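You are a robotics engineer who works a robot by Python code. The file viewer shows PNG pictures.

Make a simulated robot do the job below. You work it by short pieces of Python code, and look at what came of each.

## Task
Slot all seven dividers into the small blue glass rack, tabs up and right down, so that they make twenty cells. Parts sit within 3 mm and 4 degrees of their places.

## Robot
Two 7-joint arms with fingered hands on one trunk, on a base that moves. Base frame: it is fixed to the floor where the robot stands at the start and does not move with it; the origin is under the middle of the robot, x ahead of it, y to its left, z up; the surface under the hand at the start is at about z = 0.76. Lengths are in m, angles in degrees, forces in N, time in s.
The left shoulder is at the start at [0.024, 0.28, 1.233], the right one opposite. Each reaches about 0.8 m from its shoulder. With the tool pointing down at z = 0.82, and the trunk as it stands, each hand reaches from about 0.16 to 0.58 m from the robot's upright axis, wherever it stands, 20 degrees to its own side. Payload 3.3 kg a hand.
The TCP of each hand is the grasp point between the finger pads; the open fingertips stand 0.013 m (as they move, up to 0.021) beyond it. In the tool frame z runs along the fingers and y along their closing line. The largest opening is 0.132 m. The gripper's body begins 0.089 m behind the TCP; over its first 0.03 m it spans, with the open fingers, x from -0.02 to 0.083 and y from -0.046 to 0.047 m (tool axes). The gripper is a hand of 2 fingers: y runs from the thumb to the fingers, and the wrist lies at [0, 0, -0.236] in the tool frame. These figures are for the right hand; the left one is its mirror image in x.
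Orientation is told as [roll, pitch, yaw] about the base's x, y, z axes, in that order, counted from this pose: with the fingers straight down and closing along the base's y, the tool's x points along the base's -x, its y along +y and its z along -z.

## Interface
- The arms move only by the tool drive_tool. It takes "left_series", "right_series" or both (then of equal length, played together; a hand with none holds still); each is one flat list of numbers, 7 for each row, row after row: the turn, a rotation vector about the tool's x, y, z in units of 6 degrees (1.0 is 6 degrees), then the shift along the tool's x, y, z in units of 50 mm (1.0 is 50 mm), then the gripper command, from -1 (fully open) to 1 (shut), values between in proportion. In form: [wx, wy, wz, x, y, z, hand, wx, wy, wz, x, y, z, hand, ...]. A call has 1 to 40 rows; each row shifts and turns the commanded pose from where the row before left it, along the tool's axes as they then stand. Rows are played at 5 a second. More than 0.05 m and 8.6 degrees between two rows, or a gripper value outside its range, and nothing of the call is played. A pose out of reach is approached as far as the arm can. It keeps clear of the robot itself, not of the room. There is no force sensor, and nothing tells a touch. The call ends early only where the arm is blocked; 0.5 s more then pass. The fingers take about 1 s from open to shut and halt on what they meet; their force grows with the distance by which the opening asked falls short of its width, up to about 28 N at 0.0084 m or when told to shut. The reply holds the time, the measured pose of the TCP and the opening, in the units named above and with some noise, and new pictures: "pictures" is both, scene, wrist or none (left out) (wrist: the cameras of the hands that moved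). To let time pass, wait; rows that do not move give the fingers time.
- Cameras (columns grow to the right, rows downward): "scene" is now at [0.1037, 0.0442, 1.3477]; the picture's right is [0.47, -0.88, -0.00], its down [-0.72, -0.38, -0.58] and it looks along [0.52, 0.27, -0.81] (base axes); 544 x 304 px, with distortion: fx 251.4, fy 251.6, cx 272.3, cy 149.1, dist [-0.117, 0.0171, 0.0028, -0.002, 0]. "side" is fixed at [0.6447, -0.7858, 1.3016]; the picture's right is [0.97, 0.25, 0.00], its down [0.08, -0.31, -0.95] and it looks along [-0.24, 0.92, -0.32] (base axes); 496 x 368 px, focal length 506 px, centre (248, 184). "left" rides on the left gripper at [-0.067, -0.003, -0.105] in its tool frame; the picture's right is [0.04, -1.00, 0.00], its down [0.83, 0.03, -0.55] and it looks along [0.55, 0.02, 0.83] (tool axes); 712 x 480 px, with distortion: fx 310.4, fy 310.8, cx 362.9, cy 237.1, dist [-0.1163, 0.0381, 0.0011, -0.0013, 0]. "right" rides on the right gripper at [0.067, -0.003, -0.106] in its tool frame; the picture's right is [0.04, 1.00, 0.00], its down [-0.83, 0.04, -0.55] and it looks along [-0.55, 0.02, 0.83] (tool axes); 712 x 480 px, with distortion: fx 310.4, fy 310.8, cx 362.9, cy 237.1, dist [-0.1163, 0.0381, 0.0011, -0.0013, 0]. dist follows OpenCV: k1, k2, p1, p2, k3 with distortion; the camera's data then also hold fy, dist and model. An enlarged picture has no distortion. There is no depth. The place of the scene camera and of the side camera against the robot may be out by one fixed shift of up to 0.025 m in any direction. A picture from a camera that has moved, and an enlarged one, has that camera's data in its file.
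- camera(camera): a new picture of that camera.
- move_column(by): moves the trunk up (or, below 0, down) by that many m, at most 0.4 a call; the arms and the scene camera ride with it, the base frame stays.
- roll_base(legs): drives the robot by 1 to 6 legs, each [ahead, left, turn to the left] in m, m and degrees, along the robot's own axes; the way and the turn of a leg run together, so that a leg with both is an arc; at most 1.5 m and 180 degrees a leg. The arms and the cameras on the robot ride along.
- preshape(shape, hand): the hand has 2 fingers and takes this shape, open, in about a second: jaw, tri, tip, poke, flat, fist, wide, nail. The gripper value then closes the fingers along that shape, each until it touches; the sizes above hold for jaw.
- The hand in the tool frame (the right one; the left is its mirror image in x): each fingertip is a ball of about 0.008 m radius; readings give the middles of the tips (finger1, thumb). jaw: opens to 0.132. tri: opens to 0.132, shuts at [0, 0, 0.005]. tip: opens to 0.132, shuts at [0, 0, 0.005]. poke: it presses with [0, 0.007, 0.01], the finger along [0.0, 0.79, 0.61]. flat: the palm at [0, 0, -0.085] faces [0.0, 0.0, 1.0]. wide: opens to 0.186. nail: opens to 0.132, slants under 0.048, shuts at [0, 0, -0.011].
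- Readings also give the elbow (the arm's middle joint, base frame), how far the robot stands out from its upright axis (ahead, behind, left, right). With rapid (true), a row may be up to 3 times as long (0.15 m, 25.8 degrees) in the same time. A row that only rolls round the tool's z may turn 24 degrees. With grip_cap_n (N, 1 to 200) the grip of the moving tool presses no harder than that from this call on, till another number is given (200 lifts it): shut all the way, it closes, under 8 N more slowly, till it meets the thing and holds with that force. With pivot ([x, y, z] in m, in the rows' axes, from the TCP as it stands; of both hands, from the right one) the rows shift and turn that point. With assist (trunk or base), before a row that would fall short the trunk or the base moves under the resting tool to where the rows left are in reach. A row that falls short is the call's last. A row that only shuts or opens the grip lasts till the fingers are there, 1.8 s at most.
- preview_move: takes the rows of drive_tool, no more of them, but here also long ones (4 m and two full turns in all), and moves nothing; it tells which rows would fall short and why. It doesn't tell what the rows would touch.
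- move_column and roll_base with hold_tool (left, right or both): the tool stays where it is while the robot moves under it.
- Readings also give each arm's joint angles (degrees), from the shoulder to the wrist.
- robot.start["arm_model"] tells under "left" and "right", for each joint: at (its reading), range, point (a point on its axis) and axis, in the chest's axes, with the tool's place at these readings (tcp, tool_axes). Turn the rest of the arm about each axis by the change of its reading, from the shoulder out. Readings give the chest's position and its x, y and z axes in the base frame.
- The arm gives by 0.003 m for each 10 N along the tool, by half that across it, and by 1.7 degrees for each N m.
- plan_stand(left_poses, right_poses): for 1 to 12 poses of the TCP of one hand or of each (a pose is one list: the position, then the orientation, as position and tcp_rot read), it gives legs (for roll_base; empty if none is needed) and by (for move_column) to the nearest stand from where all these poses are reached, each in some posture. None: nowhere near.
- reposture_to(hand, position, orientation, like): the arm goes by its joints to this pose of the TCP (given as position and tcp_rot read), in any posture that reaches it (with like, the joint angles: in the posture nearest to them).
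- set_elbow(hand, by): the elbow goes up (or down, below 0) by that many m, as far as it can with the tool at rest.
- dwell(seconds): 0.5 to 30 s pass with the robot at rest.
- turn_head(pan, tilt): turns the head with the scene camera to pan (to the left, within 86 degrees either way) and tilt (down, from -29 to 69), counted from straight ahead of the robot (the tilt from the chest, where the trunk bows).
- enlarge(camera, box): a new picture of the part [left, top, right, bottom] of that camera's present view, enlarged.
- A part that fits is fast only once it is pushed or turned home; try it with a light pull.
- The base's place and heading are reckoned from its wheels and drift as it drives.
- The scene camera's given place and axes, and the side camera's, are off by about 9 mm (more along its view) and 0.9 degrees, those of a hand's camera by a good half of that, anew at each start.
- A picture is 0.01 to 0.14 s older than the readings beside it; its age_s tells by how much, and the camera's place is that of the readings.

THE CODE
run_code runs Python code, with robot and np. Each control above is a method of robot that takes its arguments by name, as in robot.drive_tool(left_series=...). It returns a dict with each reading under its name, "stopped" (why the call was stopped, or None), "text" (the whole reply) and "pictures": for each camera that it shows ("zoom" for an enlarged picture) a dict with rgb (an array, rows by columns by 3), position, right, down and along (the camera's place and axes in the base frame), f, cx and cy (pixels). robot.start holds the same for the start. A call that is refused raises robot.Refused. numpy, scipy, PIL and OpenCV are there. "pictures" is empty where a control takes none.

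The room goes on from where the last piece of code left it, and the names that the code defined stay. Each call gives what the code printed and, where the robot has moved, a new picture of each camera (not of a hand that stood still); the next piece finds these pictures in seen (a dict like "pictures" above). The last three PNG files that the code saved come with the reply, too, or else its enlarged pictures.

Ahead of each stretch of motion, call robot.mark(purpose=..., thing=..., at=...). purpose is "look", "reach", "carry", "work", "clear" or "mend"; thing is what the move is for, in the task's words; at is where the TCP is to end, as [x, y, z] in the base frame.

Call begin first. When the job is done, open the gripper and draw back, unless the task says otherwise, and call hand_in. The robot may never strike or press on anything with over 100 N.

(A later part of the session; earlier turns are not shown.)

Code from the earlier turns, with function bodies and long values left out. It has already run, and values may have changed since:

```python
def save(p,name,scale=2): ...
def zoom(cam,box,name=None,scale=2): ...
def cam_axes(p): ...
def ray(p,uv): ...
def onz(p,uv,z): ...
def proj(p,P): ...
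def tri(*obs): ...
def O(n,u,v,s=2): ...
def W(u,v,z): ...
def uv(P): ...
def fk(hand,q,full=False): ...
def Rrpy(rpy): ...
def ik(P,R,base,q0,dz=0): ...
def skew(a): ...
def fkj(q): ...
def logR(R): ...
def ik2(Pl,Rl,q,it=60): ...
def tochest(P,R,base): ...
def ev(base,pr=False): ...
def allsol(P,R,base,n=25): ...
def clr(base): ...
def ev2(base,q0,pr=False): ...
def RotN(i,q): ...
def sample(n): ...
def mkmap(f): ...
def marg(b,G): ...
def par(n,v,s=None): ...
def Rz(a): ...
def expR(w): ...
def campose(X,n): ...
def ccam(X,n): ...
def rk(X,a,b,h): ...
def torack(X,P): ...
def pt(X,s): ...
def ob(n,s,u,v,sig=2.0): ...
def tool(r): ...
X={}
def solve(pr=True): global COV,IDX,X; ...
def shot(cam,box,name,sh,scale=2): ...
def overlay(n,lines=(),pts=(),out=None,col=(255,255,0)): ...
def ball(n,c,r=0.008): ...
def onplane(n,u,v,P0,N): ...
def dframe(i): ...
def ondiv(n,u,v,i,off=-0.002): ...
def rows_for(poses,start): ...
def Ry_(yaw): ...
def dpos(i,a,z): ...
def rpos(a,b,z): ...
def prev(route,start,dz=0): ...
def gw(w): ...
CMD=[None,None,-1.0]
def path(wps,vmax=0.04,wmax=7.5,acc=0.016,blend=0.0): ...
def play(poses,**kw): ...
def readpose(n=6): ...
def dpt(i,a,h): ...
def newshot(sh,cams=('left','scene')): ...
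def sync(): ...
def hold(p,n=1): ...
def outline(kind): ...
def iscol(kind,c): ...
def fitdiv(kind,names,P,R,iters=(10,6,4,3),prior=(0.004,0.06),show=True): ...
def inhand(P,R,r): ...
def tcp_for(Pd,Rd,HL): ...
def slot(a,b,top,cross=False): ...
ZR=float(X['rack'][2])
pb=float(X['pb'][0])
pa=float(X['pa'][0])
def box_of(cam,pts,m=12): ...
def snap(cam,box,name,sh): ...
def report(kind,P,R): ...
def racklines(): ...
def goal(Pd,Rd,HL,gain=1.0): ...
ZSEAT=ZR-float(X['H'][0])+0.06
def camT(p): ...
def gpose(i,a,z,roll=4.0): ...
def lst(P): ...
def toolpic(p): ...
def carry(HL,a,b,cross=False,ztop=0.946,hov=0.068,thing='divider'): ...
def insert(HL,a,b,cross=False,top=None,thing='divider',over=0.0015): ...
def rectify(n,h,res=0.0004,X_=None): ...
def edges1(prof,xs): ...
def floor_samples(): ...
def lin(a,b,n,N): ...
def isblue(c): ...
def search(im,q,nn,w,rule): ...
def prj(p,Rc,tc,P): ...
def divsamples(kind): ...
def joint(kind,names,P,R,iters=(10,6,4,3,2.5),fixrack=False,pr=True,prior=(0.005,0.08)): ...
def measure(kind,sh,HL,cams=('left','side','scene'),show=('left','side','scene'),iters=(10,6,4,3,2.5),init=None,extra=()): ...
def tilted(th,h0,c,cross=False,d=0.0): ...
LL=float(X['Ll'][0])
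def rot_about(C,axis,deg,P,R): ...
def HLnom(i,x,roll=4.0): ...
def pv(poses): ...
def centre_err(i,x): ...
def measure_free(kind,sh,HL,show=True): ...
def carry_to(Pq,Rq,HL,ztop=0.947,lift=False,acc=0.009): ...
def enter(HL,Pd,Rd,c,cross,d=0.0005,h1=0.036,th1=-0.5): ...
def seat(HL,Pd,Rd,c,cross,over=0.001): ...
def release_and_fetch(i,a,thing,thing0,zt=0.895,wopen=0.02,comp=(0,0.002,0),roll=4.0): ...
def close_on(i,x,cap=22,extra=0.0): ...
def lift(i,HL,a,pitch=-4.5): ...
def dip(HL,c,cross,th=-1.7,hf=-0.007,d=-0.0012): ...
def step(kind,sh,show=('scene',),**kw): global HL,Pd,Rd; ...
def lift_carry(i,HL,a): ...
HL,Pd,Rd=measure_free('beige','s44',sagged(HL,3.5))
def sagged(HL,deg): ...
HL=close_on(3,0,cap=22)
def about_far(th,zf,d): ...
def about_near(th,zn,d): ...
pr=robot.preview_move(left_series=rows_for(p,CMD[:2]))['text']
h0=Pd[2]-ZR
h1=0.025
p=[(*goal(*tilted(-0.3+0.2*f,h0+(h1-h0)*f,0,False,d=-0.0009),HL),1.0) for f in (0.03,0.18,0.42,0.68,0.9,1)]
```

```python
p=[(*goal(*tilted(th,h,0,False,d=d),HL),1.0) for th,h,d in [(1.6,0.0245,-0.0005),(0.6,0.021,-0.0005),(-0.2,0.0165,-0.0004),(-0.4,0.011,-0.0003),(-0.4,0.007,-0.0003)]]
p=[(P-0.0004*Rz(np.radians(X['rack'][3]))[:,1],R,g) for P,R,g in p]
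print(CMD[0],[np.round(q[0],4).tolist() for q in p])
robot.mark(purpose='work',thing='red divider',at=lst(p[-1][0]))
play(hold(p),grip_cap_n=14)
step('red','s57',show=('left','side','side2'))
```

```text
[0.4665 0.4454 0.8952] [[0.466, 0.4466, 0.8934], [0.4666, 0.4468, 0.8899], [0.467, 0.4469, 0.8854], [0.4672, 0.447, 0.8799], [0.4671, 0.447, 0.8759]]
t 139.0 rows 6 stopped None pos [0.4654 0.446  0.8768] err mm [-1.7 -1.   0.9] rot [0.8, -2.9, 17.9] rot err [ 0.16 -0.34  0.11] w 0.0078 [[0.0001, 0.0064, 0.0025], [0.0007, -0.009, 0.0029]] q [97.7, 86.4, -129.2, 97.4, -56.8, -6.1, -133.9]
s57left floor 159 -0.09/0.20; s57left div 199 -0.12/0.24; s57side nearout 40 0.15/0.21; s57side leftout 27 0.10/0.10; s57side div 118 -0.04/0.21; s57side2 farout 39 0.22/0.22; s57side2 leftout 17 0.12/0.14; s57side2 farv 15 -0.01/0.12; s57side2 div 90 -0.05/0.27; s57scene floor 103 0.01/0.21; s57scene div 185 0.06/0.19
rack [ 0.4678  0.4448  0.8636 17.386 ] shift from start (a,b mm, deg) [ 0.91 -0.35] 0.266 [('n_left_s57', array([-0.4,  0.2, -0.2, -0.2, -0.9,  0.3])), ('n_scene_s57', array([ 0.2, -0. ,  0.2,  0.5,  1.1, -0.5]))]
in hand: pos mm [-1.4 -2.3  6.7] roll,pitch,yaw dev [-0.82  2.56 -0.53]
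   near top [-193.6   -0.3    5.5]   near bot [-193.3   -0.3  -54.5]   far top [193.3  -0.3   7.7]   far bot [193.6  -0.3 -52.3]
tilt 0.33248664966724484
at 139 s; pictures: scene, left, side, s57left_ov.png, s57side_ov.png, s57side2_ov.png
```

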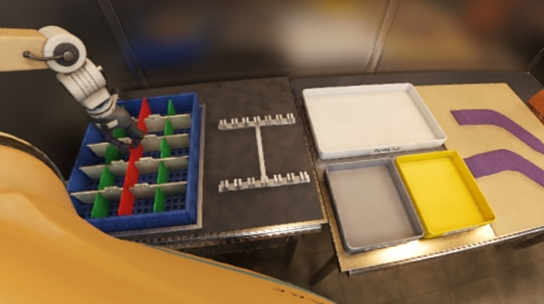

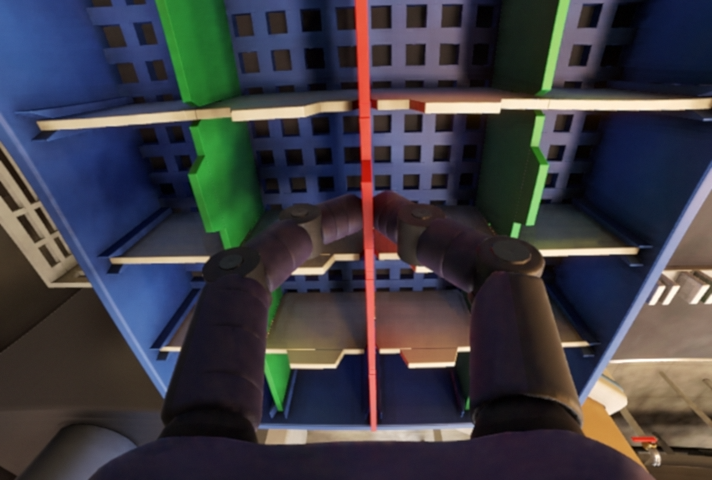

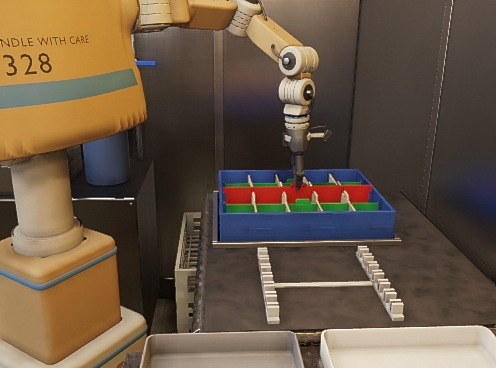

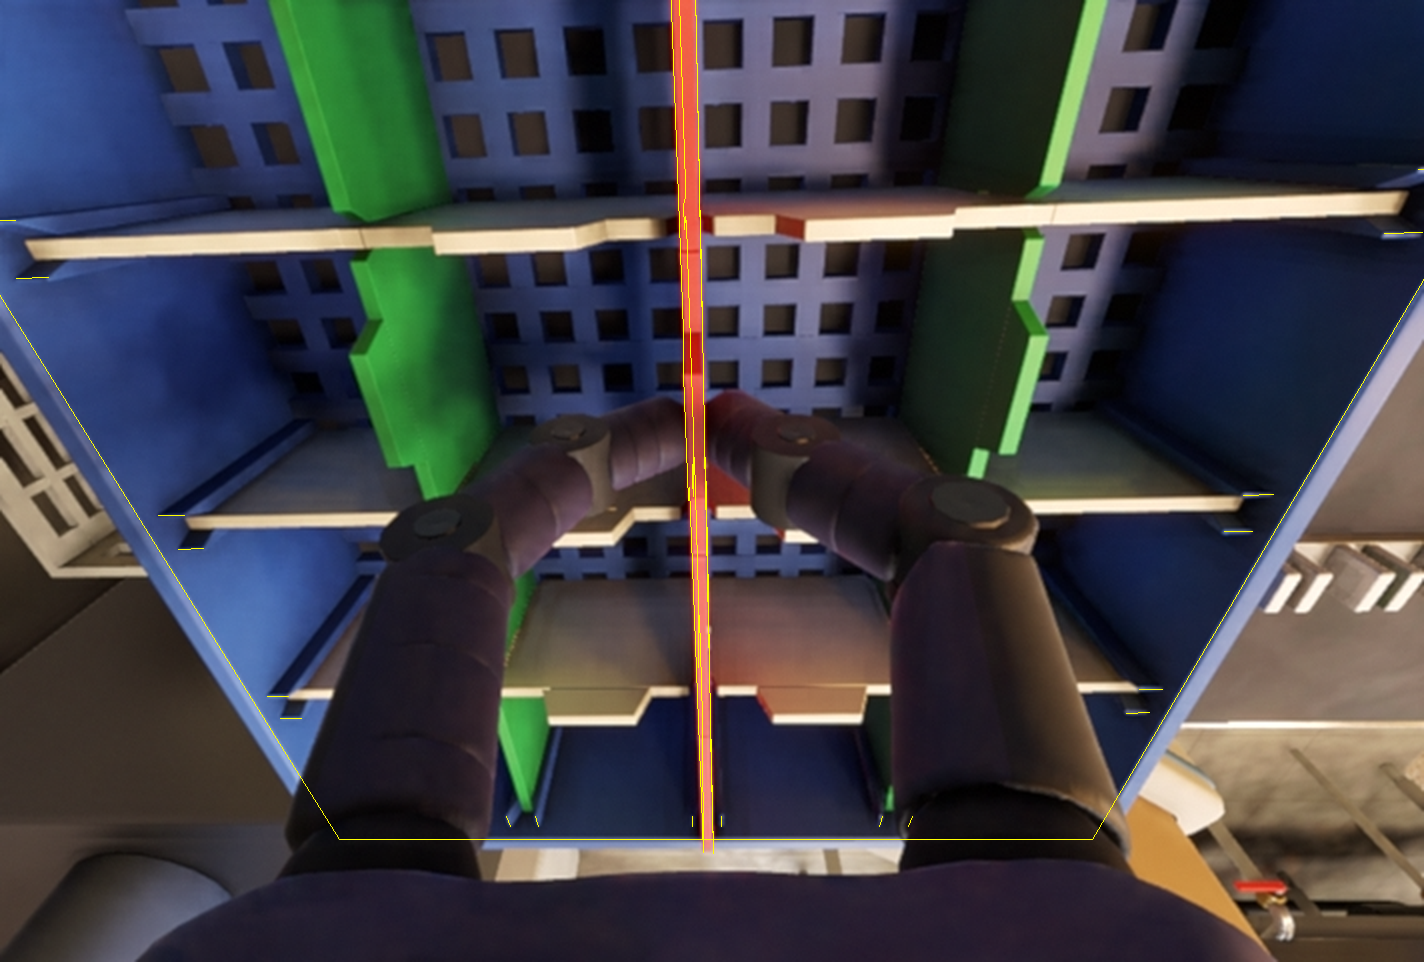

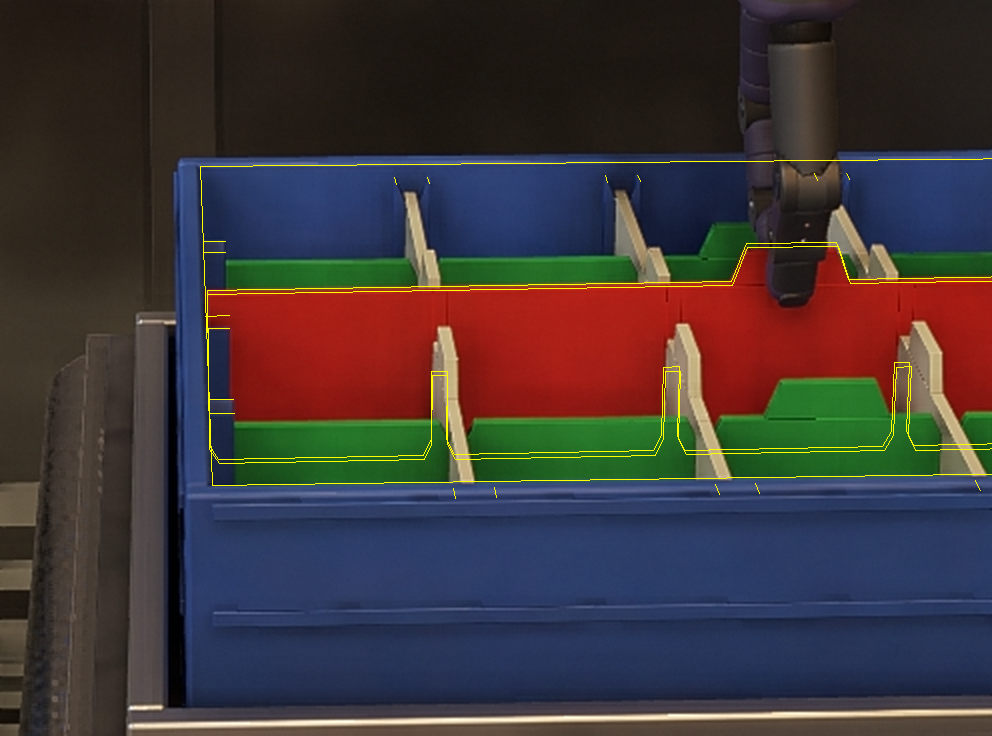

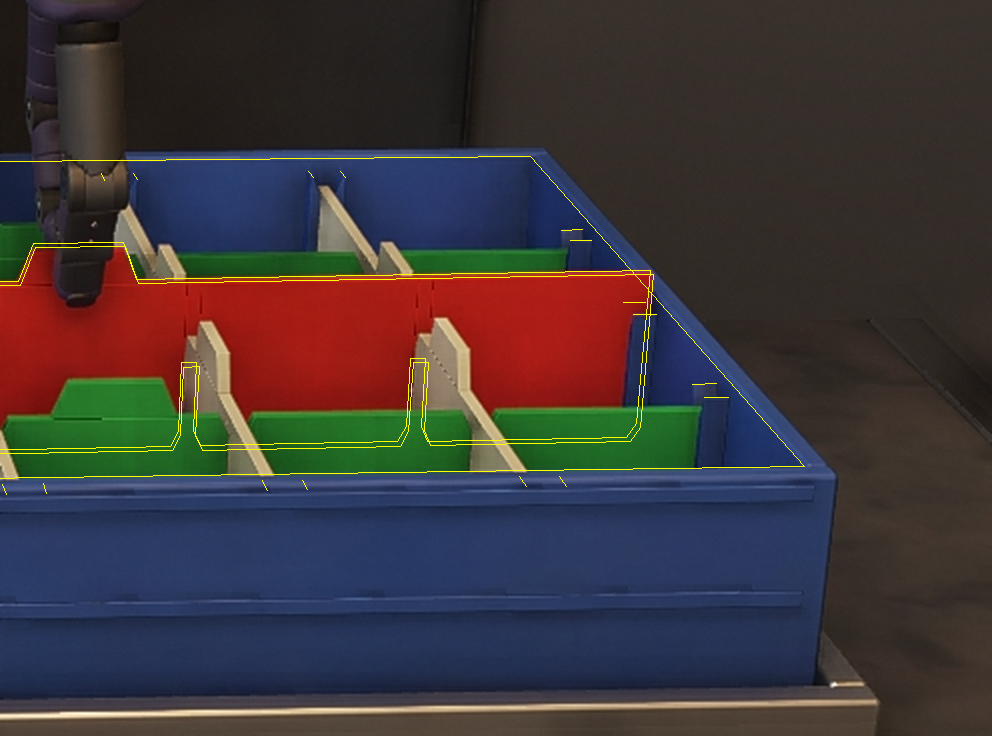

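```python
p=seat(HL,Pd,Rd,0,False,over=0.002)
print(CMD[0],[np.round(q[0],4).tolist() for q in p])
robot.mark(purpose='work',thing='red divider',at=lst(p[-1][0]))
play(hold(p),grip_cap_n=14)
step('red','s58',show=('left','side','side2'))
```

```text
[0.4671 0.447  0.8759] [[0.4672, 0.4471, 0.872], [0.4672, 0.4473, 0.8651], [0.4672, 0.4473, 0.8591], [0.4672, 0.4473, 0.8562]]
t 140.1 rows 5 stopped None pos [0.4655 0.4468 0.8588] err mm [-1.7 -0.5  2.6] rot [0.9, -2.2, 17.8] rot err [ 0.17 -0.11  0.02] w 0.0079 [[0.0001, 0.0064, 0.0025], [0.0007, -0.009, 0.0029]] q [93.8, 83.5, -130.8, 94.3, -51.6, -4.5, -133.7]
s58left floor 111 -0.18/0.26; s58left div 262 -0.18/0.28; s58side nearout 40 0.14/0.21; s58side leftout 27 0.03/0.10; s58side div 79 -0.01/0.16; s58side2 farout 40 0.24/0.24; s58side2 leftout 17 0.06/0.13; s58side2 farv 15 0.03/0.06; s58side2 div 65 -0.01/0.23; s58scene floor 104 -0.00/0.17; s58scene div 151 0.04/0.13
rack [ 0.4677  0.4449  0.8636 17.3879] shift from start (a,b mm, deg) [ 0.91 -0.25] 0.268 [('n_left_s58', array([-0.2, -0.4, -0.1,  0.5, -0.4,  0. ])), ('n_scene_s58', array([ 0.2, -0.1,  0.1,  0.4,  1. , -0.1]))]
in hand: pos mm [-1.5 -2.2  6.1] roll,pitch,yaw dev [-0.94  2.2  -0.46]
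   near top [-193.2    0.5  -10.9]   near bot [-193.2    0.5  -70.9]   far top [193.7   0.3 -10.9]   far bot [193.7   0.3 -70.9]
tilt -0.00306852985536189
at 140 s; pictures: scene, left, side, s58left_ov.png, s58side_ov.png, s58side2_ov.png
```

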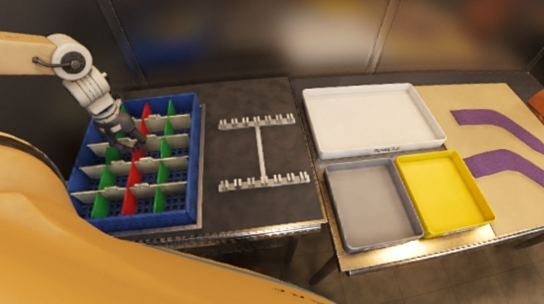

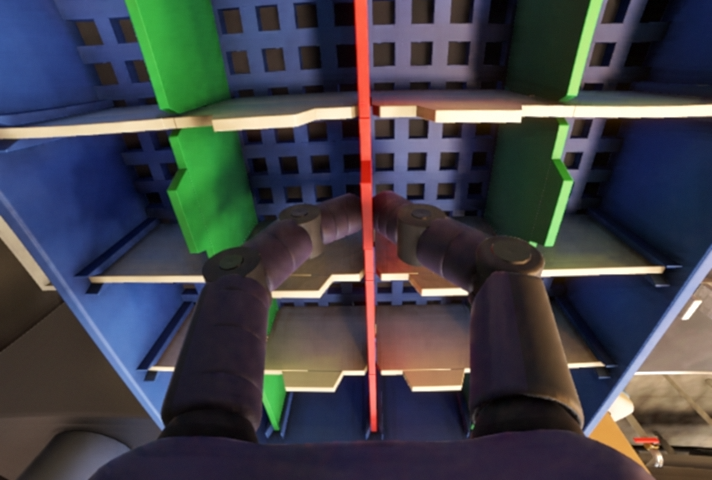

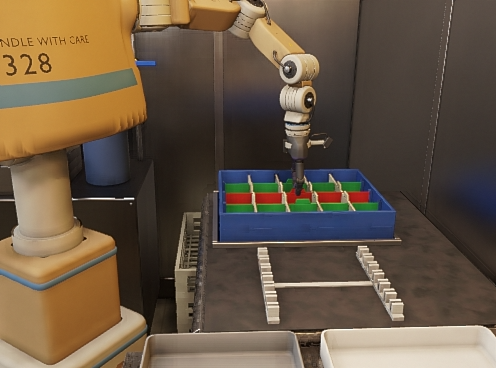

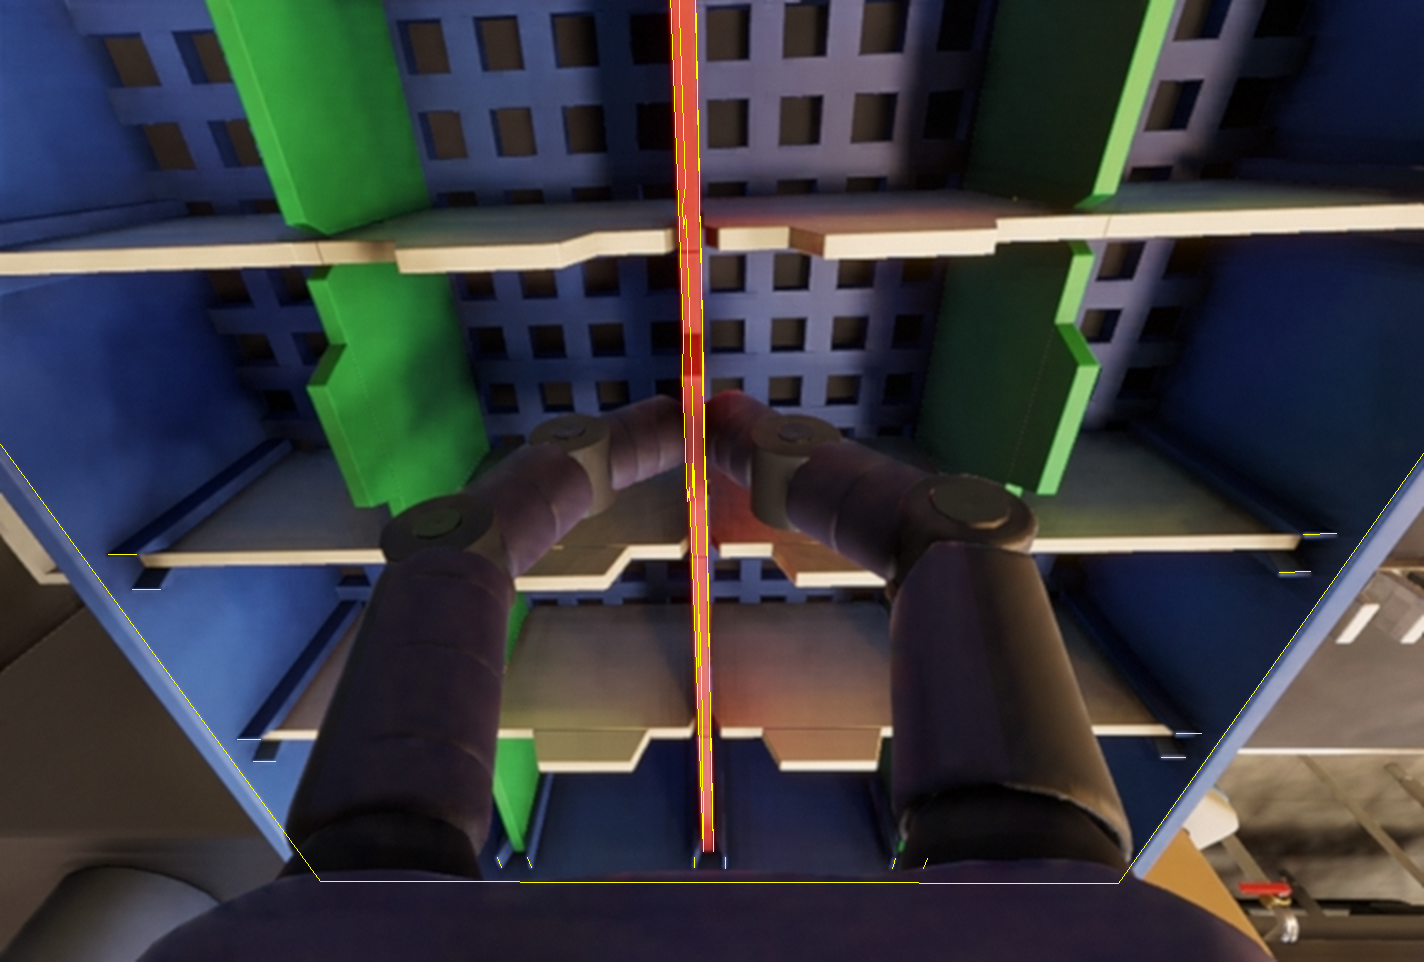

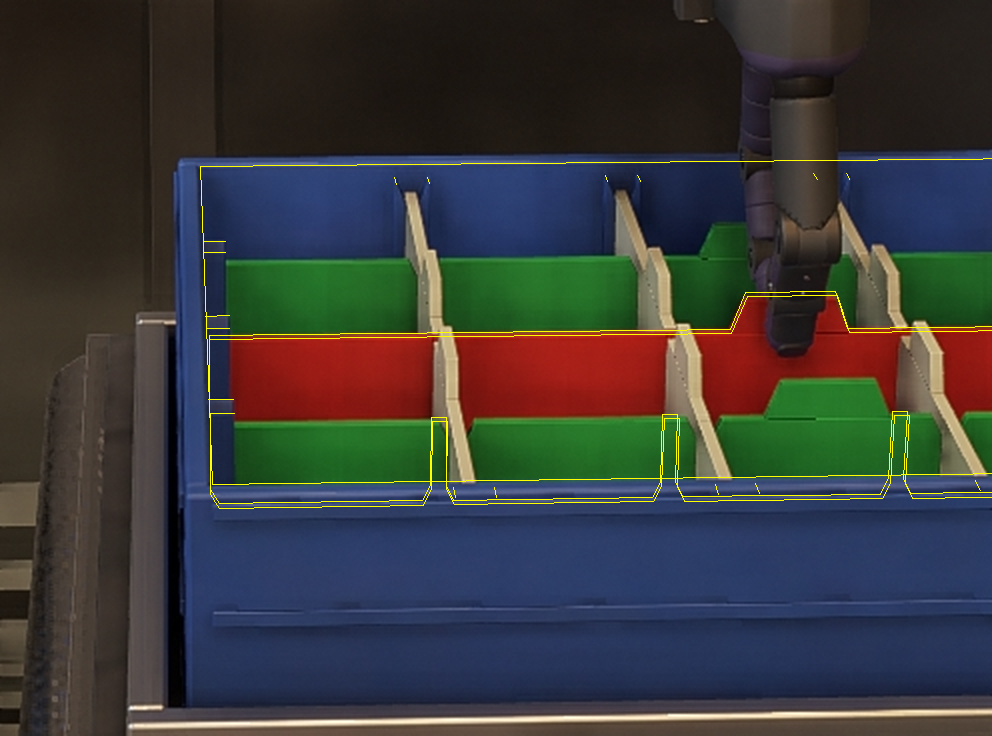

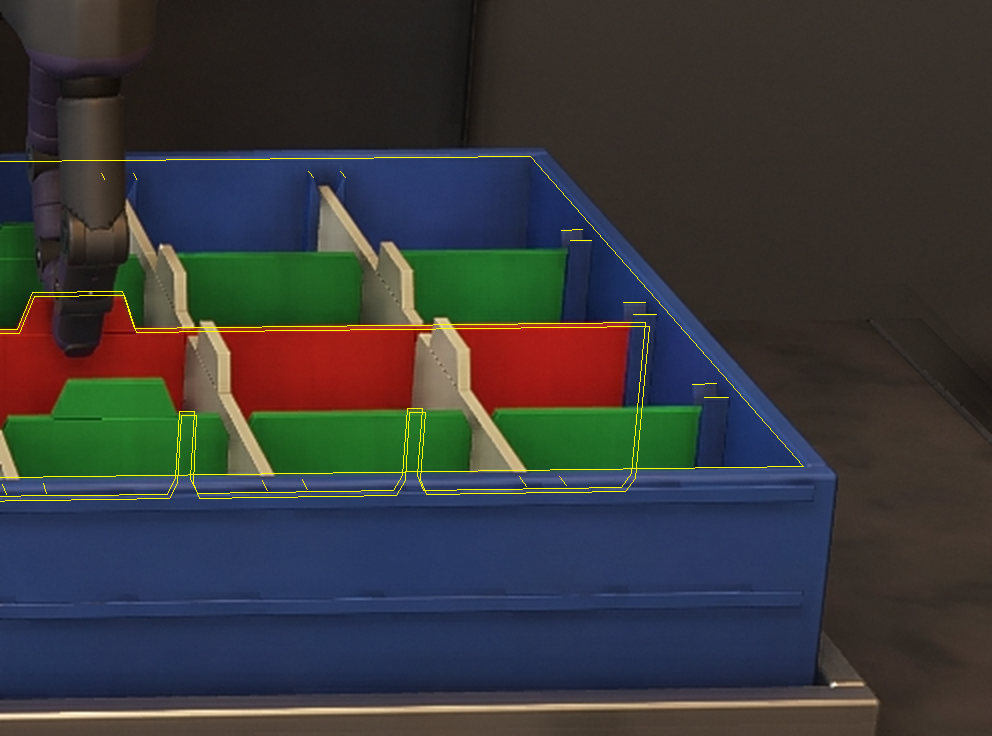

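```python
P0,R0_=CMD[0].copy(),CMD[1].copy();g=gw(0.02)
Pe=np.r_[P0[:2]-0.03*Rz(np.radians(X['rack'][3]))[:2,0],1.0]
robot.mark(purpose='clear',thing='red divider',at=lst(Pe))
play([(P0,R0_,g)])
p=path([(np.r_[P0[:2],0.91],R0_,g,(0.015,0.04)),(Pe,R0_,-1.0)],acc=0.009)
pr=robot.preview_move(left_series=rows_for(p,CMD[:2]))['text'];print(pr[:100])
if pr.startswith('every row'):
    play(hold(p),grip_cap_n=200)
    shot('side',[210,155,310,230],'s59side','s59');shot('side',[302,155,402,230],'s59side2','s59');shot('scene',[60,85,215,235],'s59scene','s59')
```

```text
t 141.2 rows 1 stopped None pos [0.4664 0.4476 0.8582] err mm [-0.8  0.3  2. ] rot [0.9, -2.2, 17.8] rot err [ 0.17 -0.11  0.02] w 0.021 [[0.0, 0.0165, 0.0048], [0.0001, -0.0183, 0.0039]] q [93.6, 83.4, -130.9, 94.3, -51.4, -4.6, -133.7]
every row is in reach
left fingertips at the last pose, as now bent (base frame): [[0.432, 0.455, 0.
t 143.6 rows 9 stopped None pos [0.4378 0.438  1.0015] err mm [-0.8 -0.3  1.5] rot [0.9, -2.2, 17.8] rot err [ 0.17 -0.11  0.02] w 0.1308 [[0.0003, 0.0734, 0.0046], [-0.0003, -0.0743, 0.0046]] q [58.1, 98.4, -61.1, 115.1, -84.5, 0.3, -125.7]
at 144 s; pictures: scene, left, side, s59side.png, s59side2.png, s59scene.png
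```

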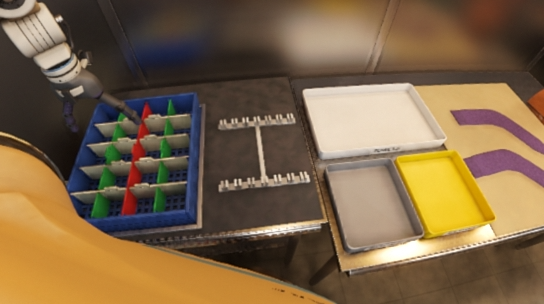

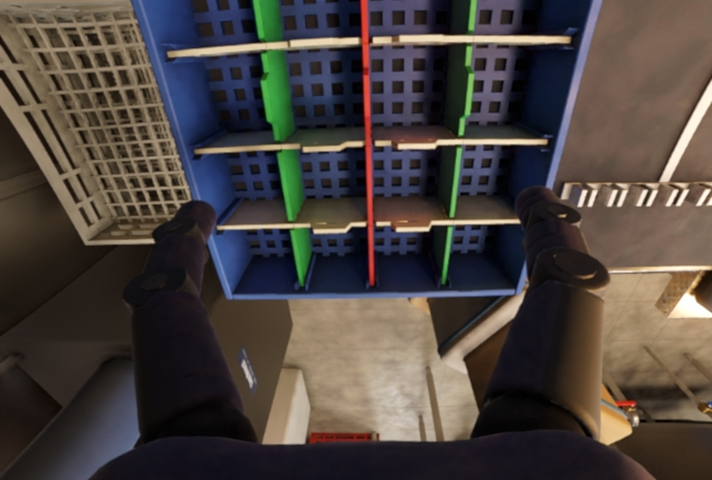

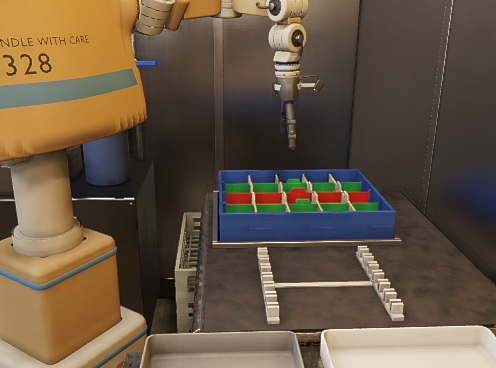

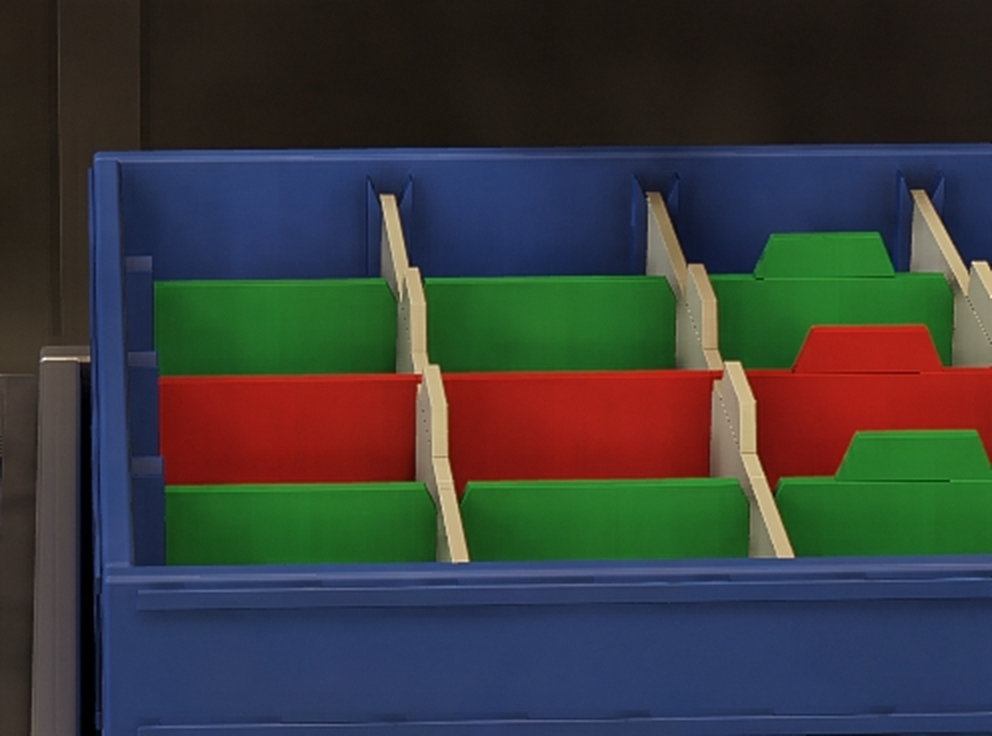

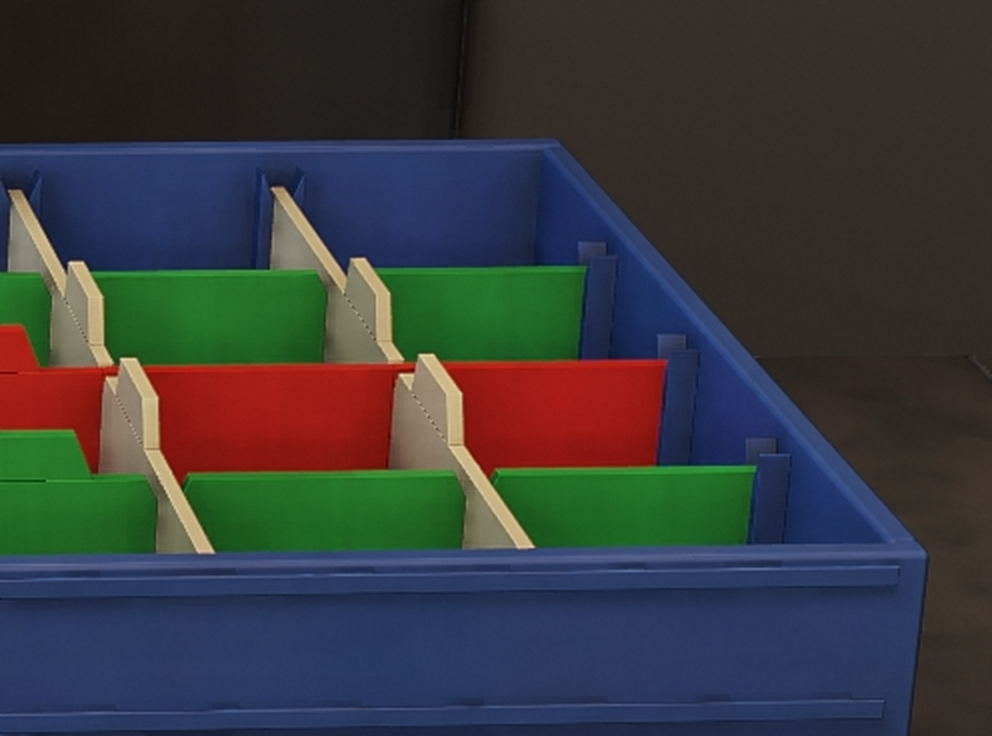

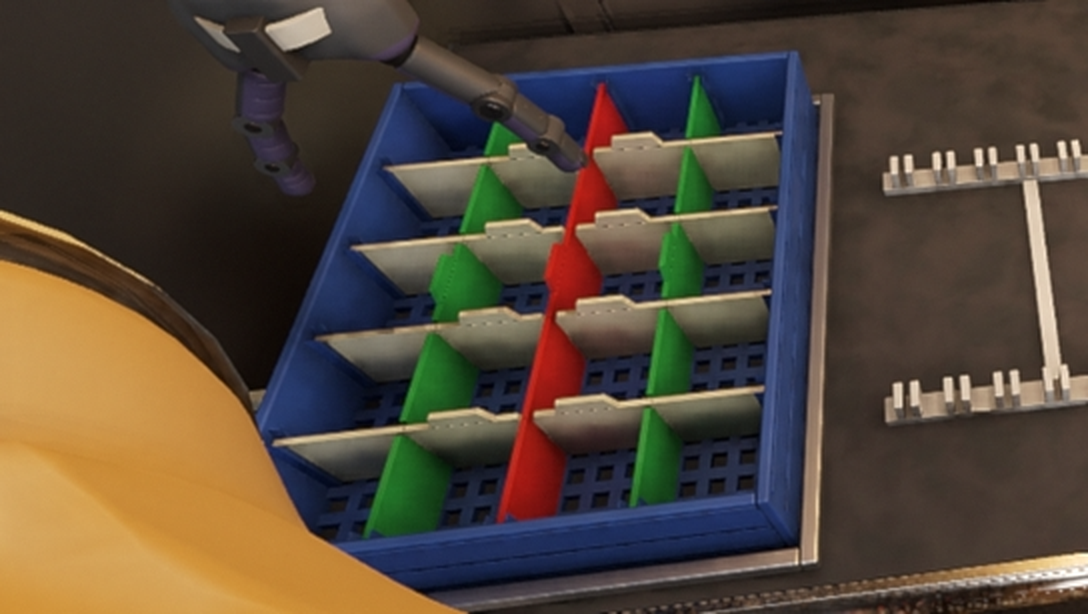

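```python
Ls=[]
for kind,a,b,cr in [('green',0,pb,False),('green',0,-pb,False),('red',0,0,False)]+[('beige',k*pa,0,True) for k in (-1.5,-.5,.5,1.5)]:
    P,R=slot(a,b,ZSEAT,cr)
    for F in outline(kind)[:1]:
        T=F[F[:,2]>-0.001].copy();T[:,1]=0
        Ls.append(T@R.T+P)
for n in ('s59side','s59side2','s59scene'): overlay(n,Ls)
```

```text
at 144 s; pictures: s59side_ov.png, s59side2_ov.png, s59scene_ov.png
```

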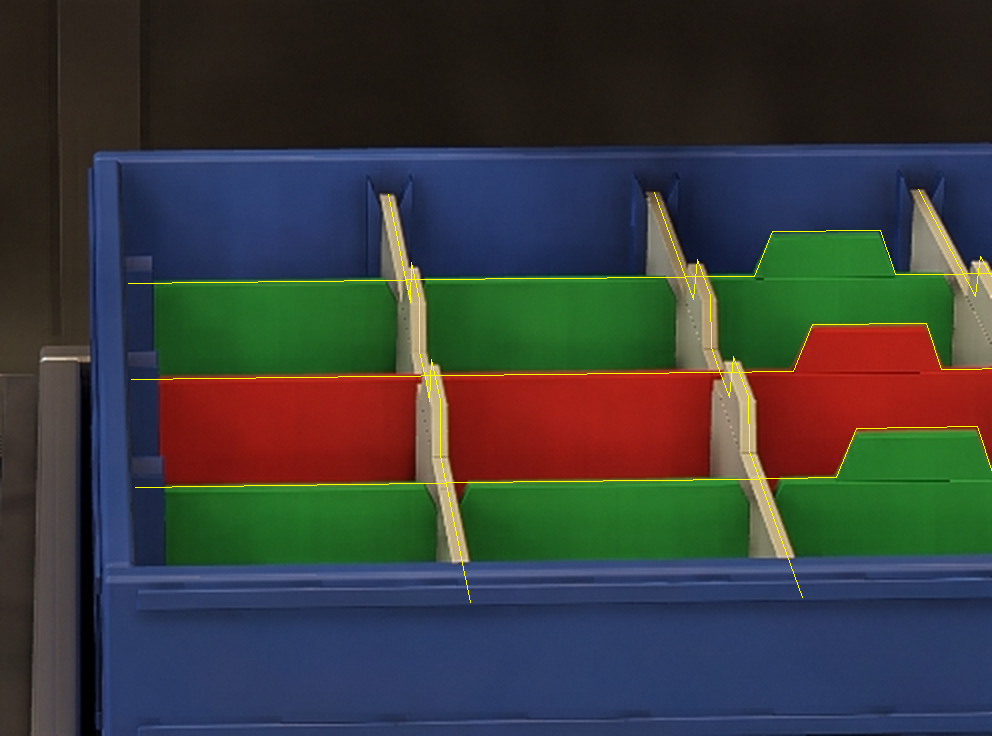

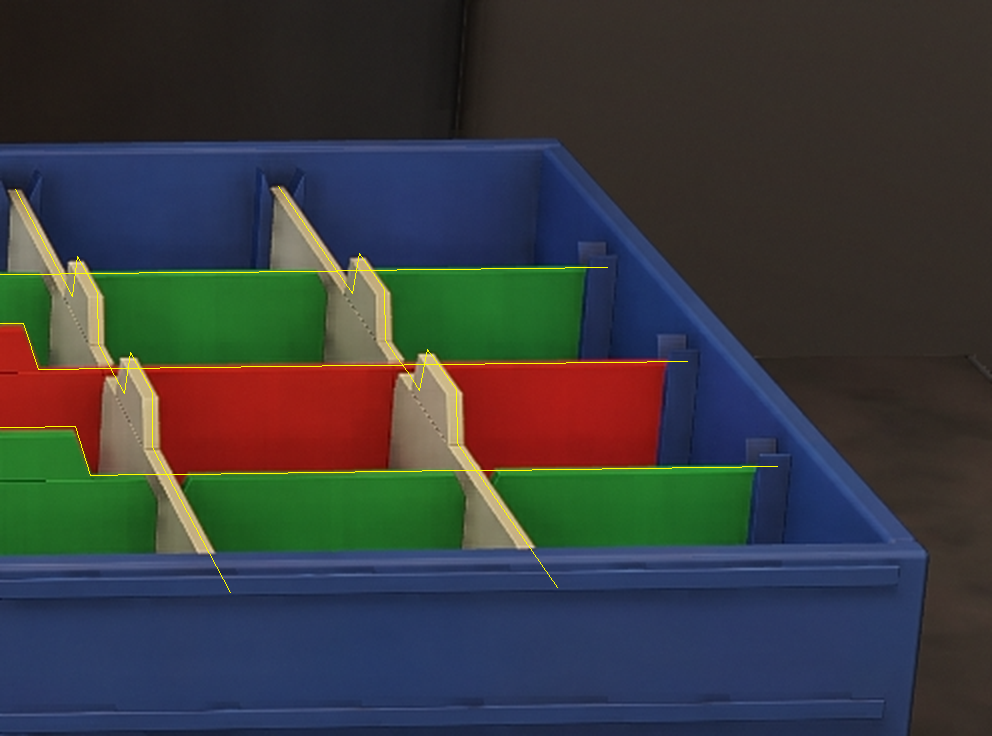

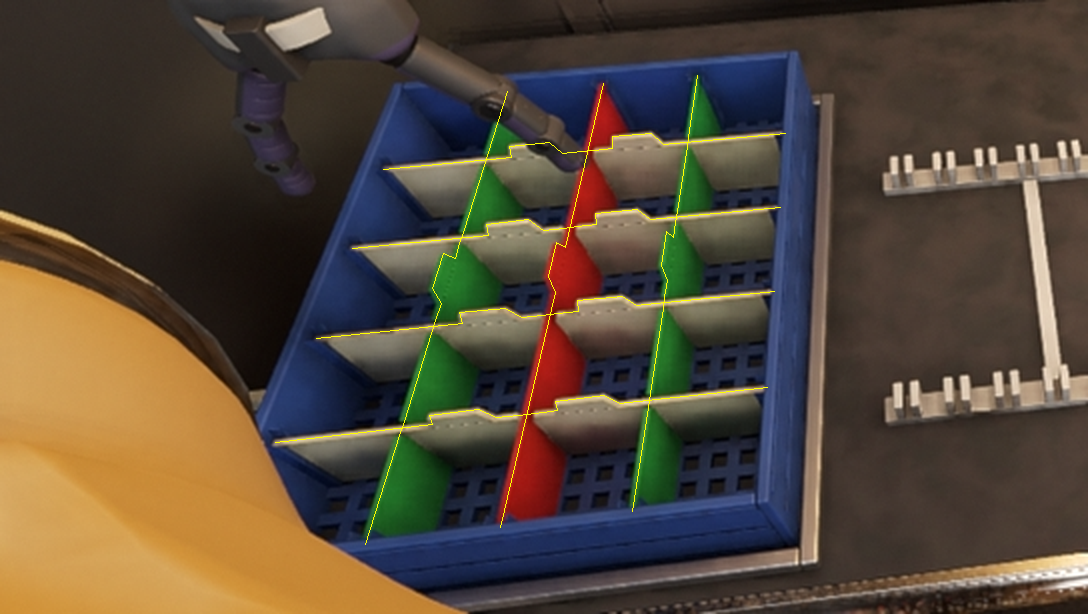

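Request:
hand_in()

```text
Handed in.
```

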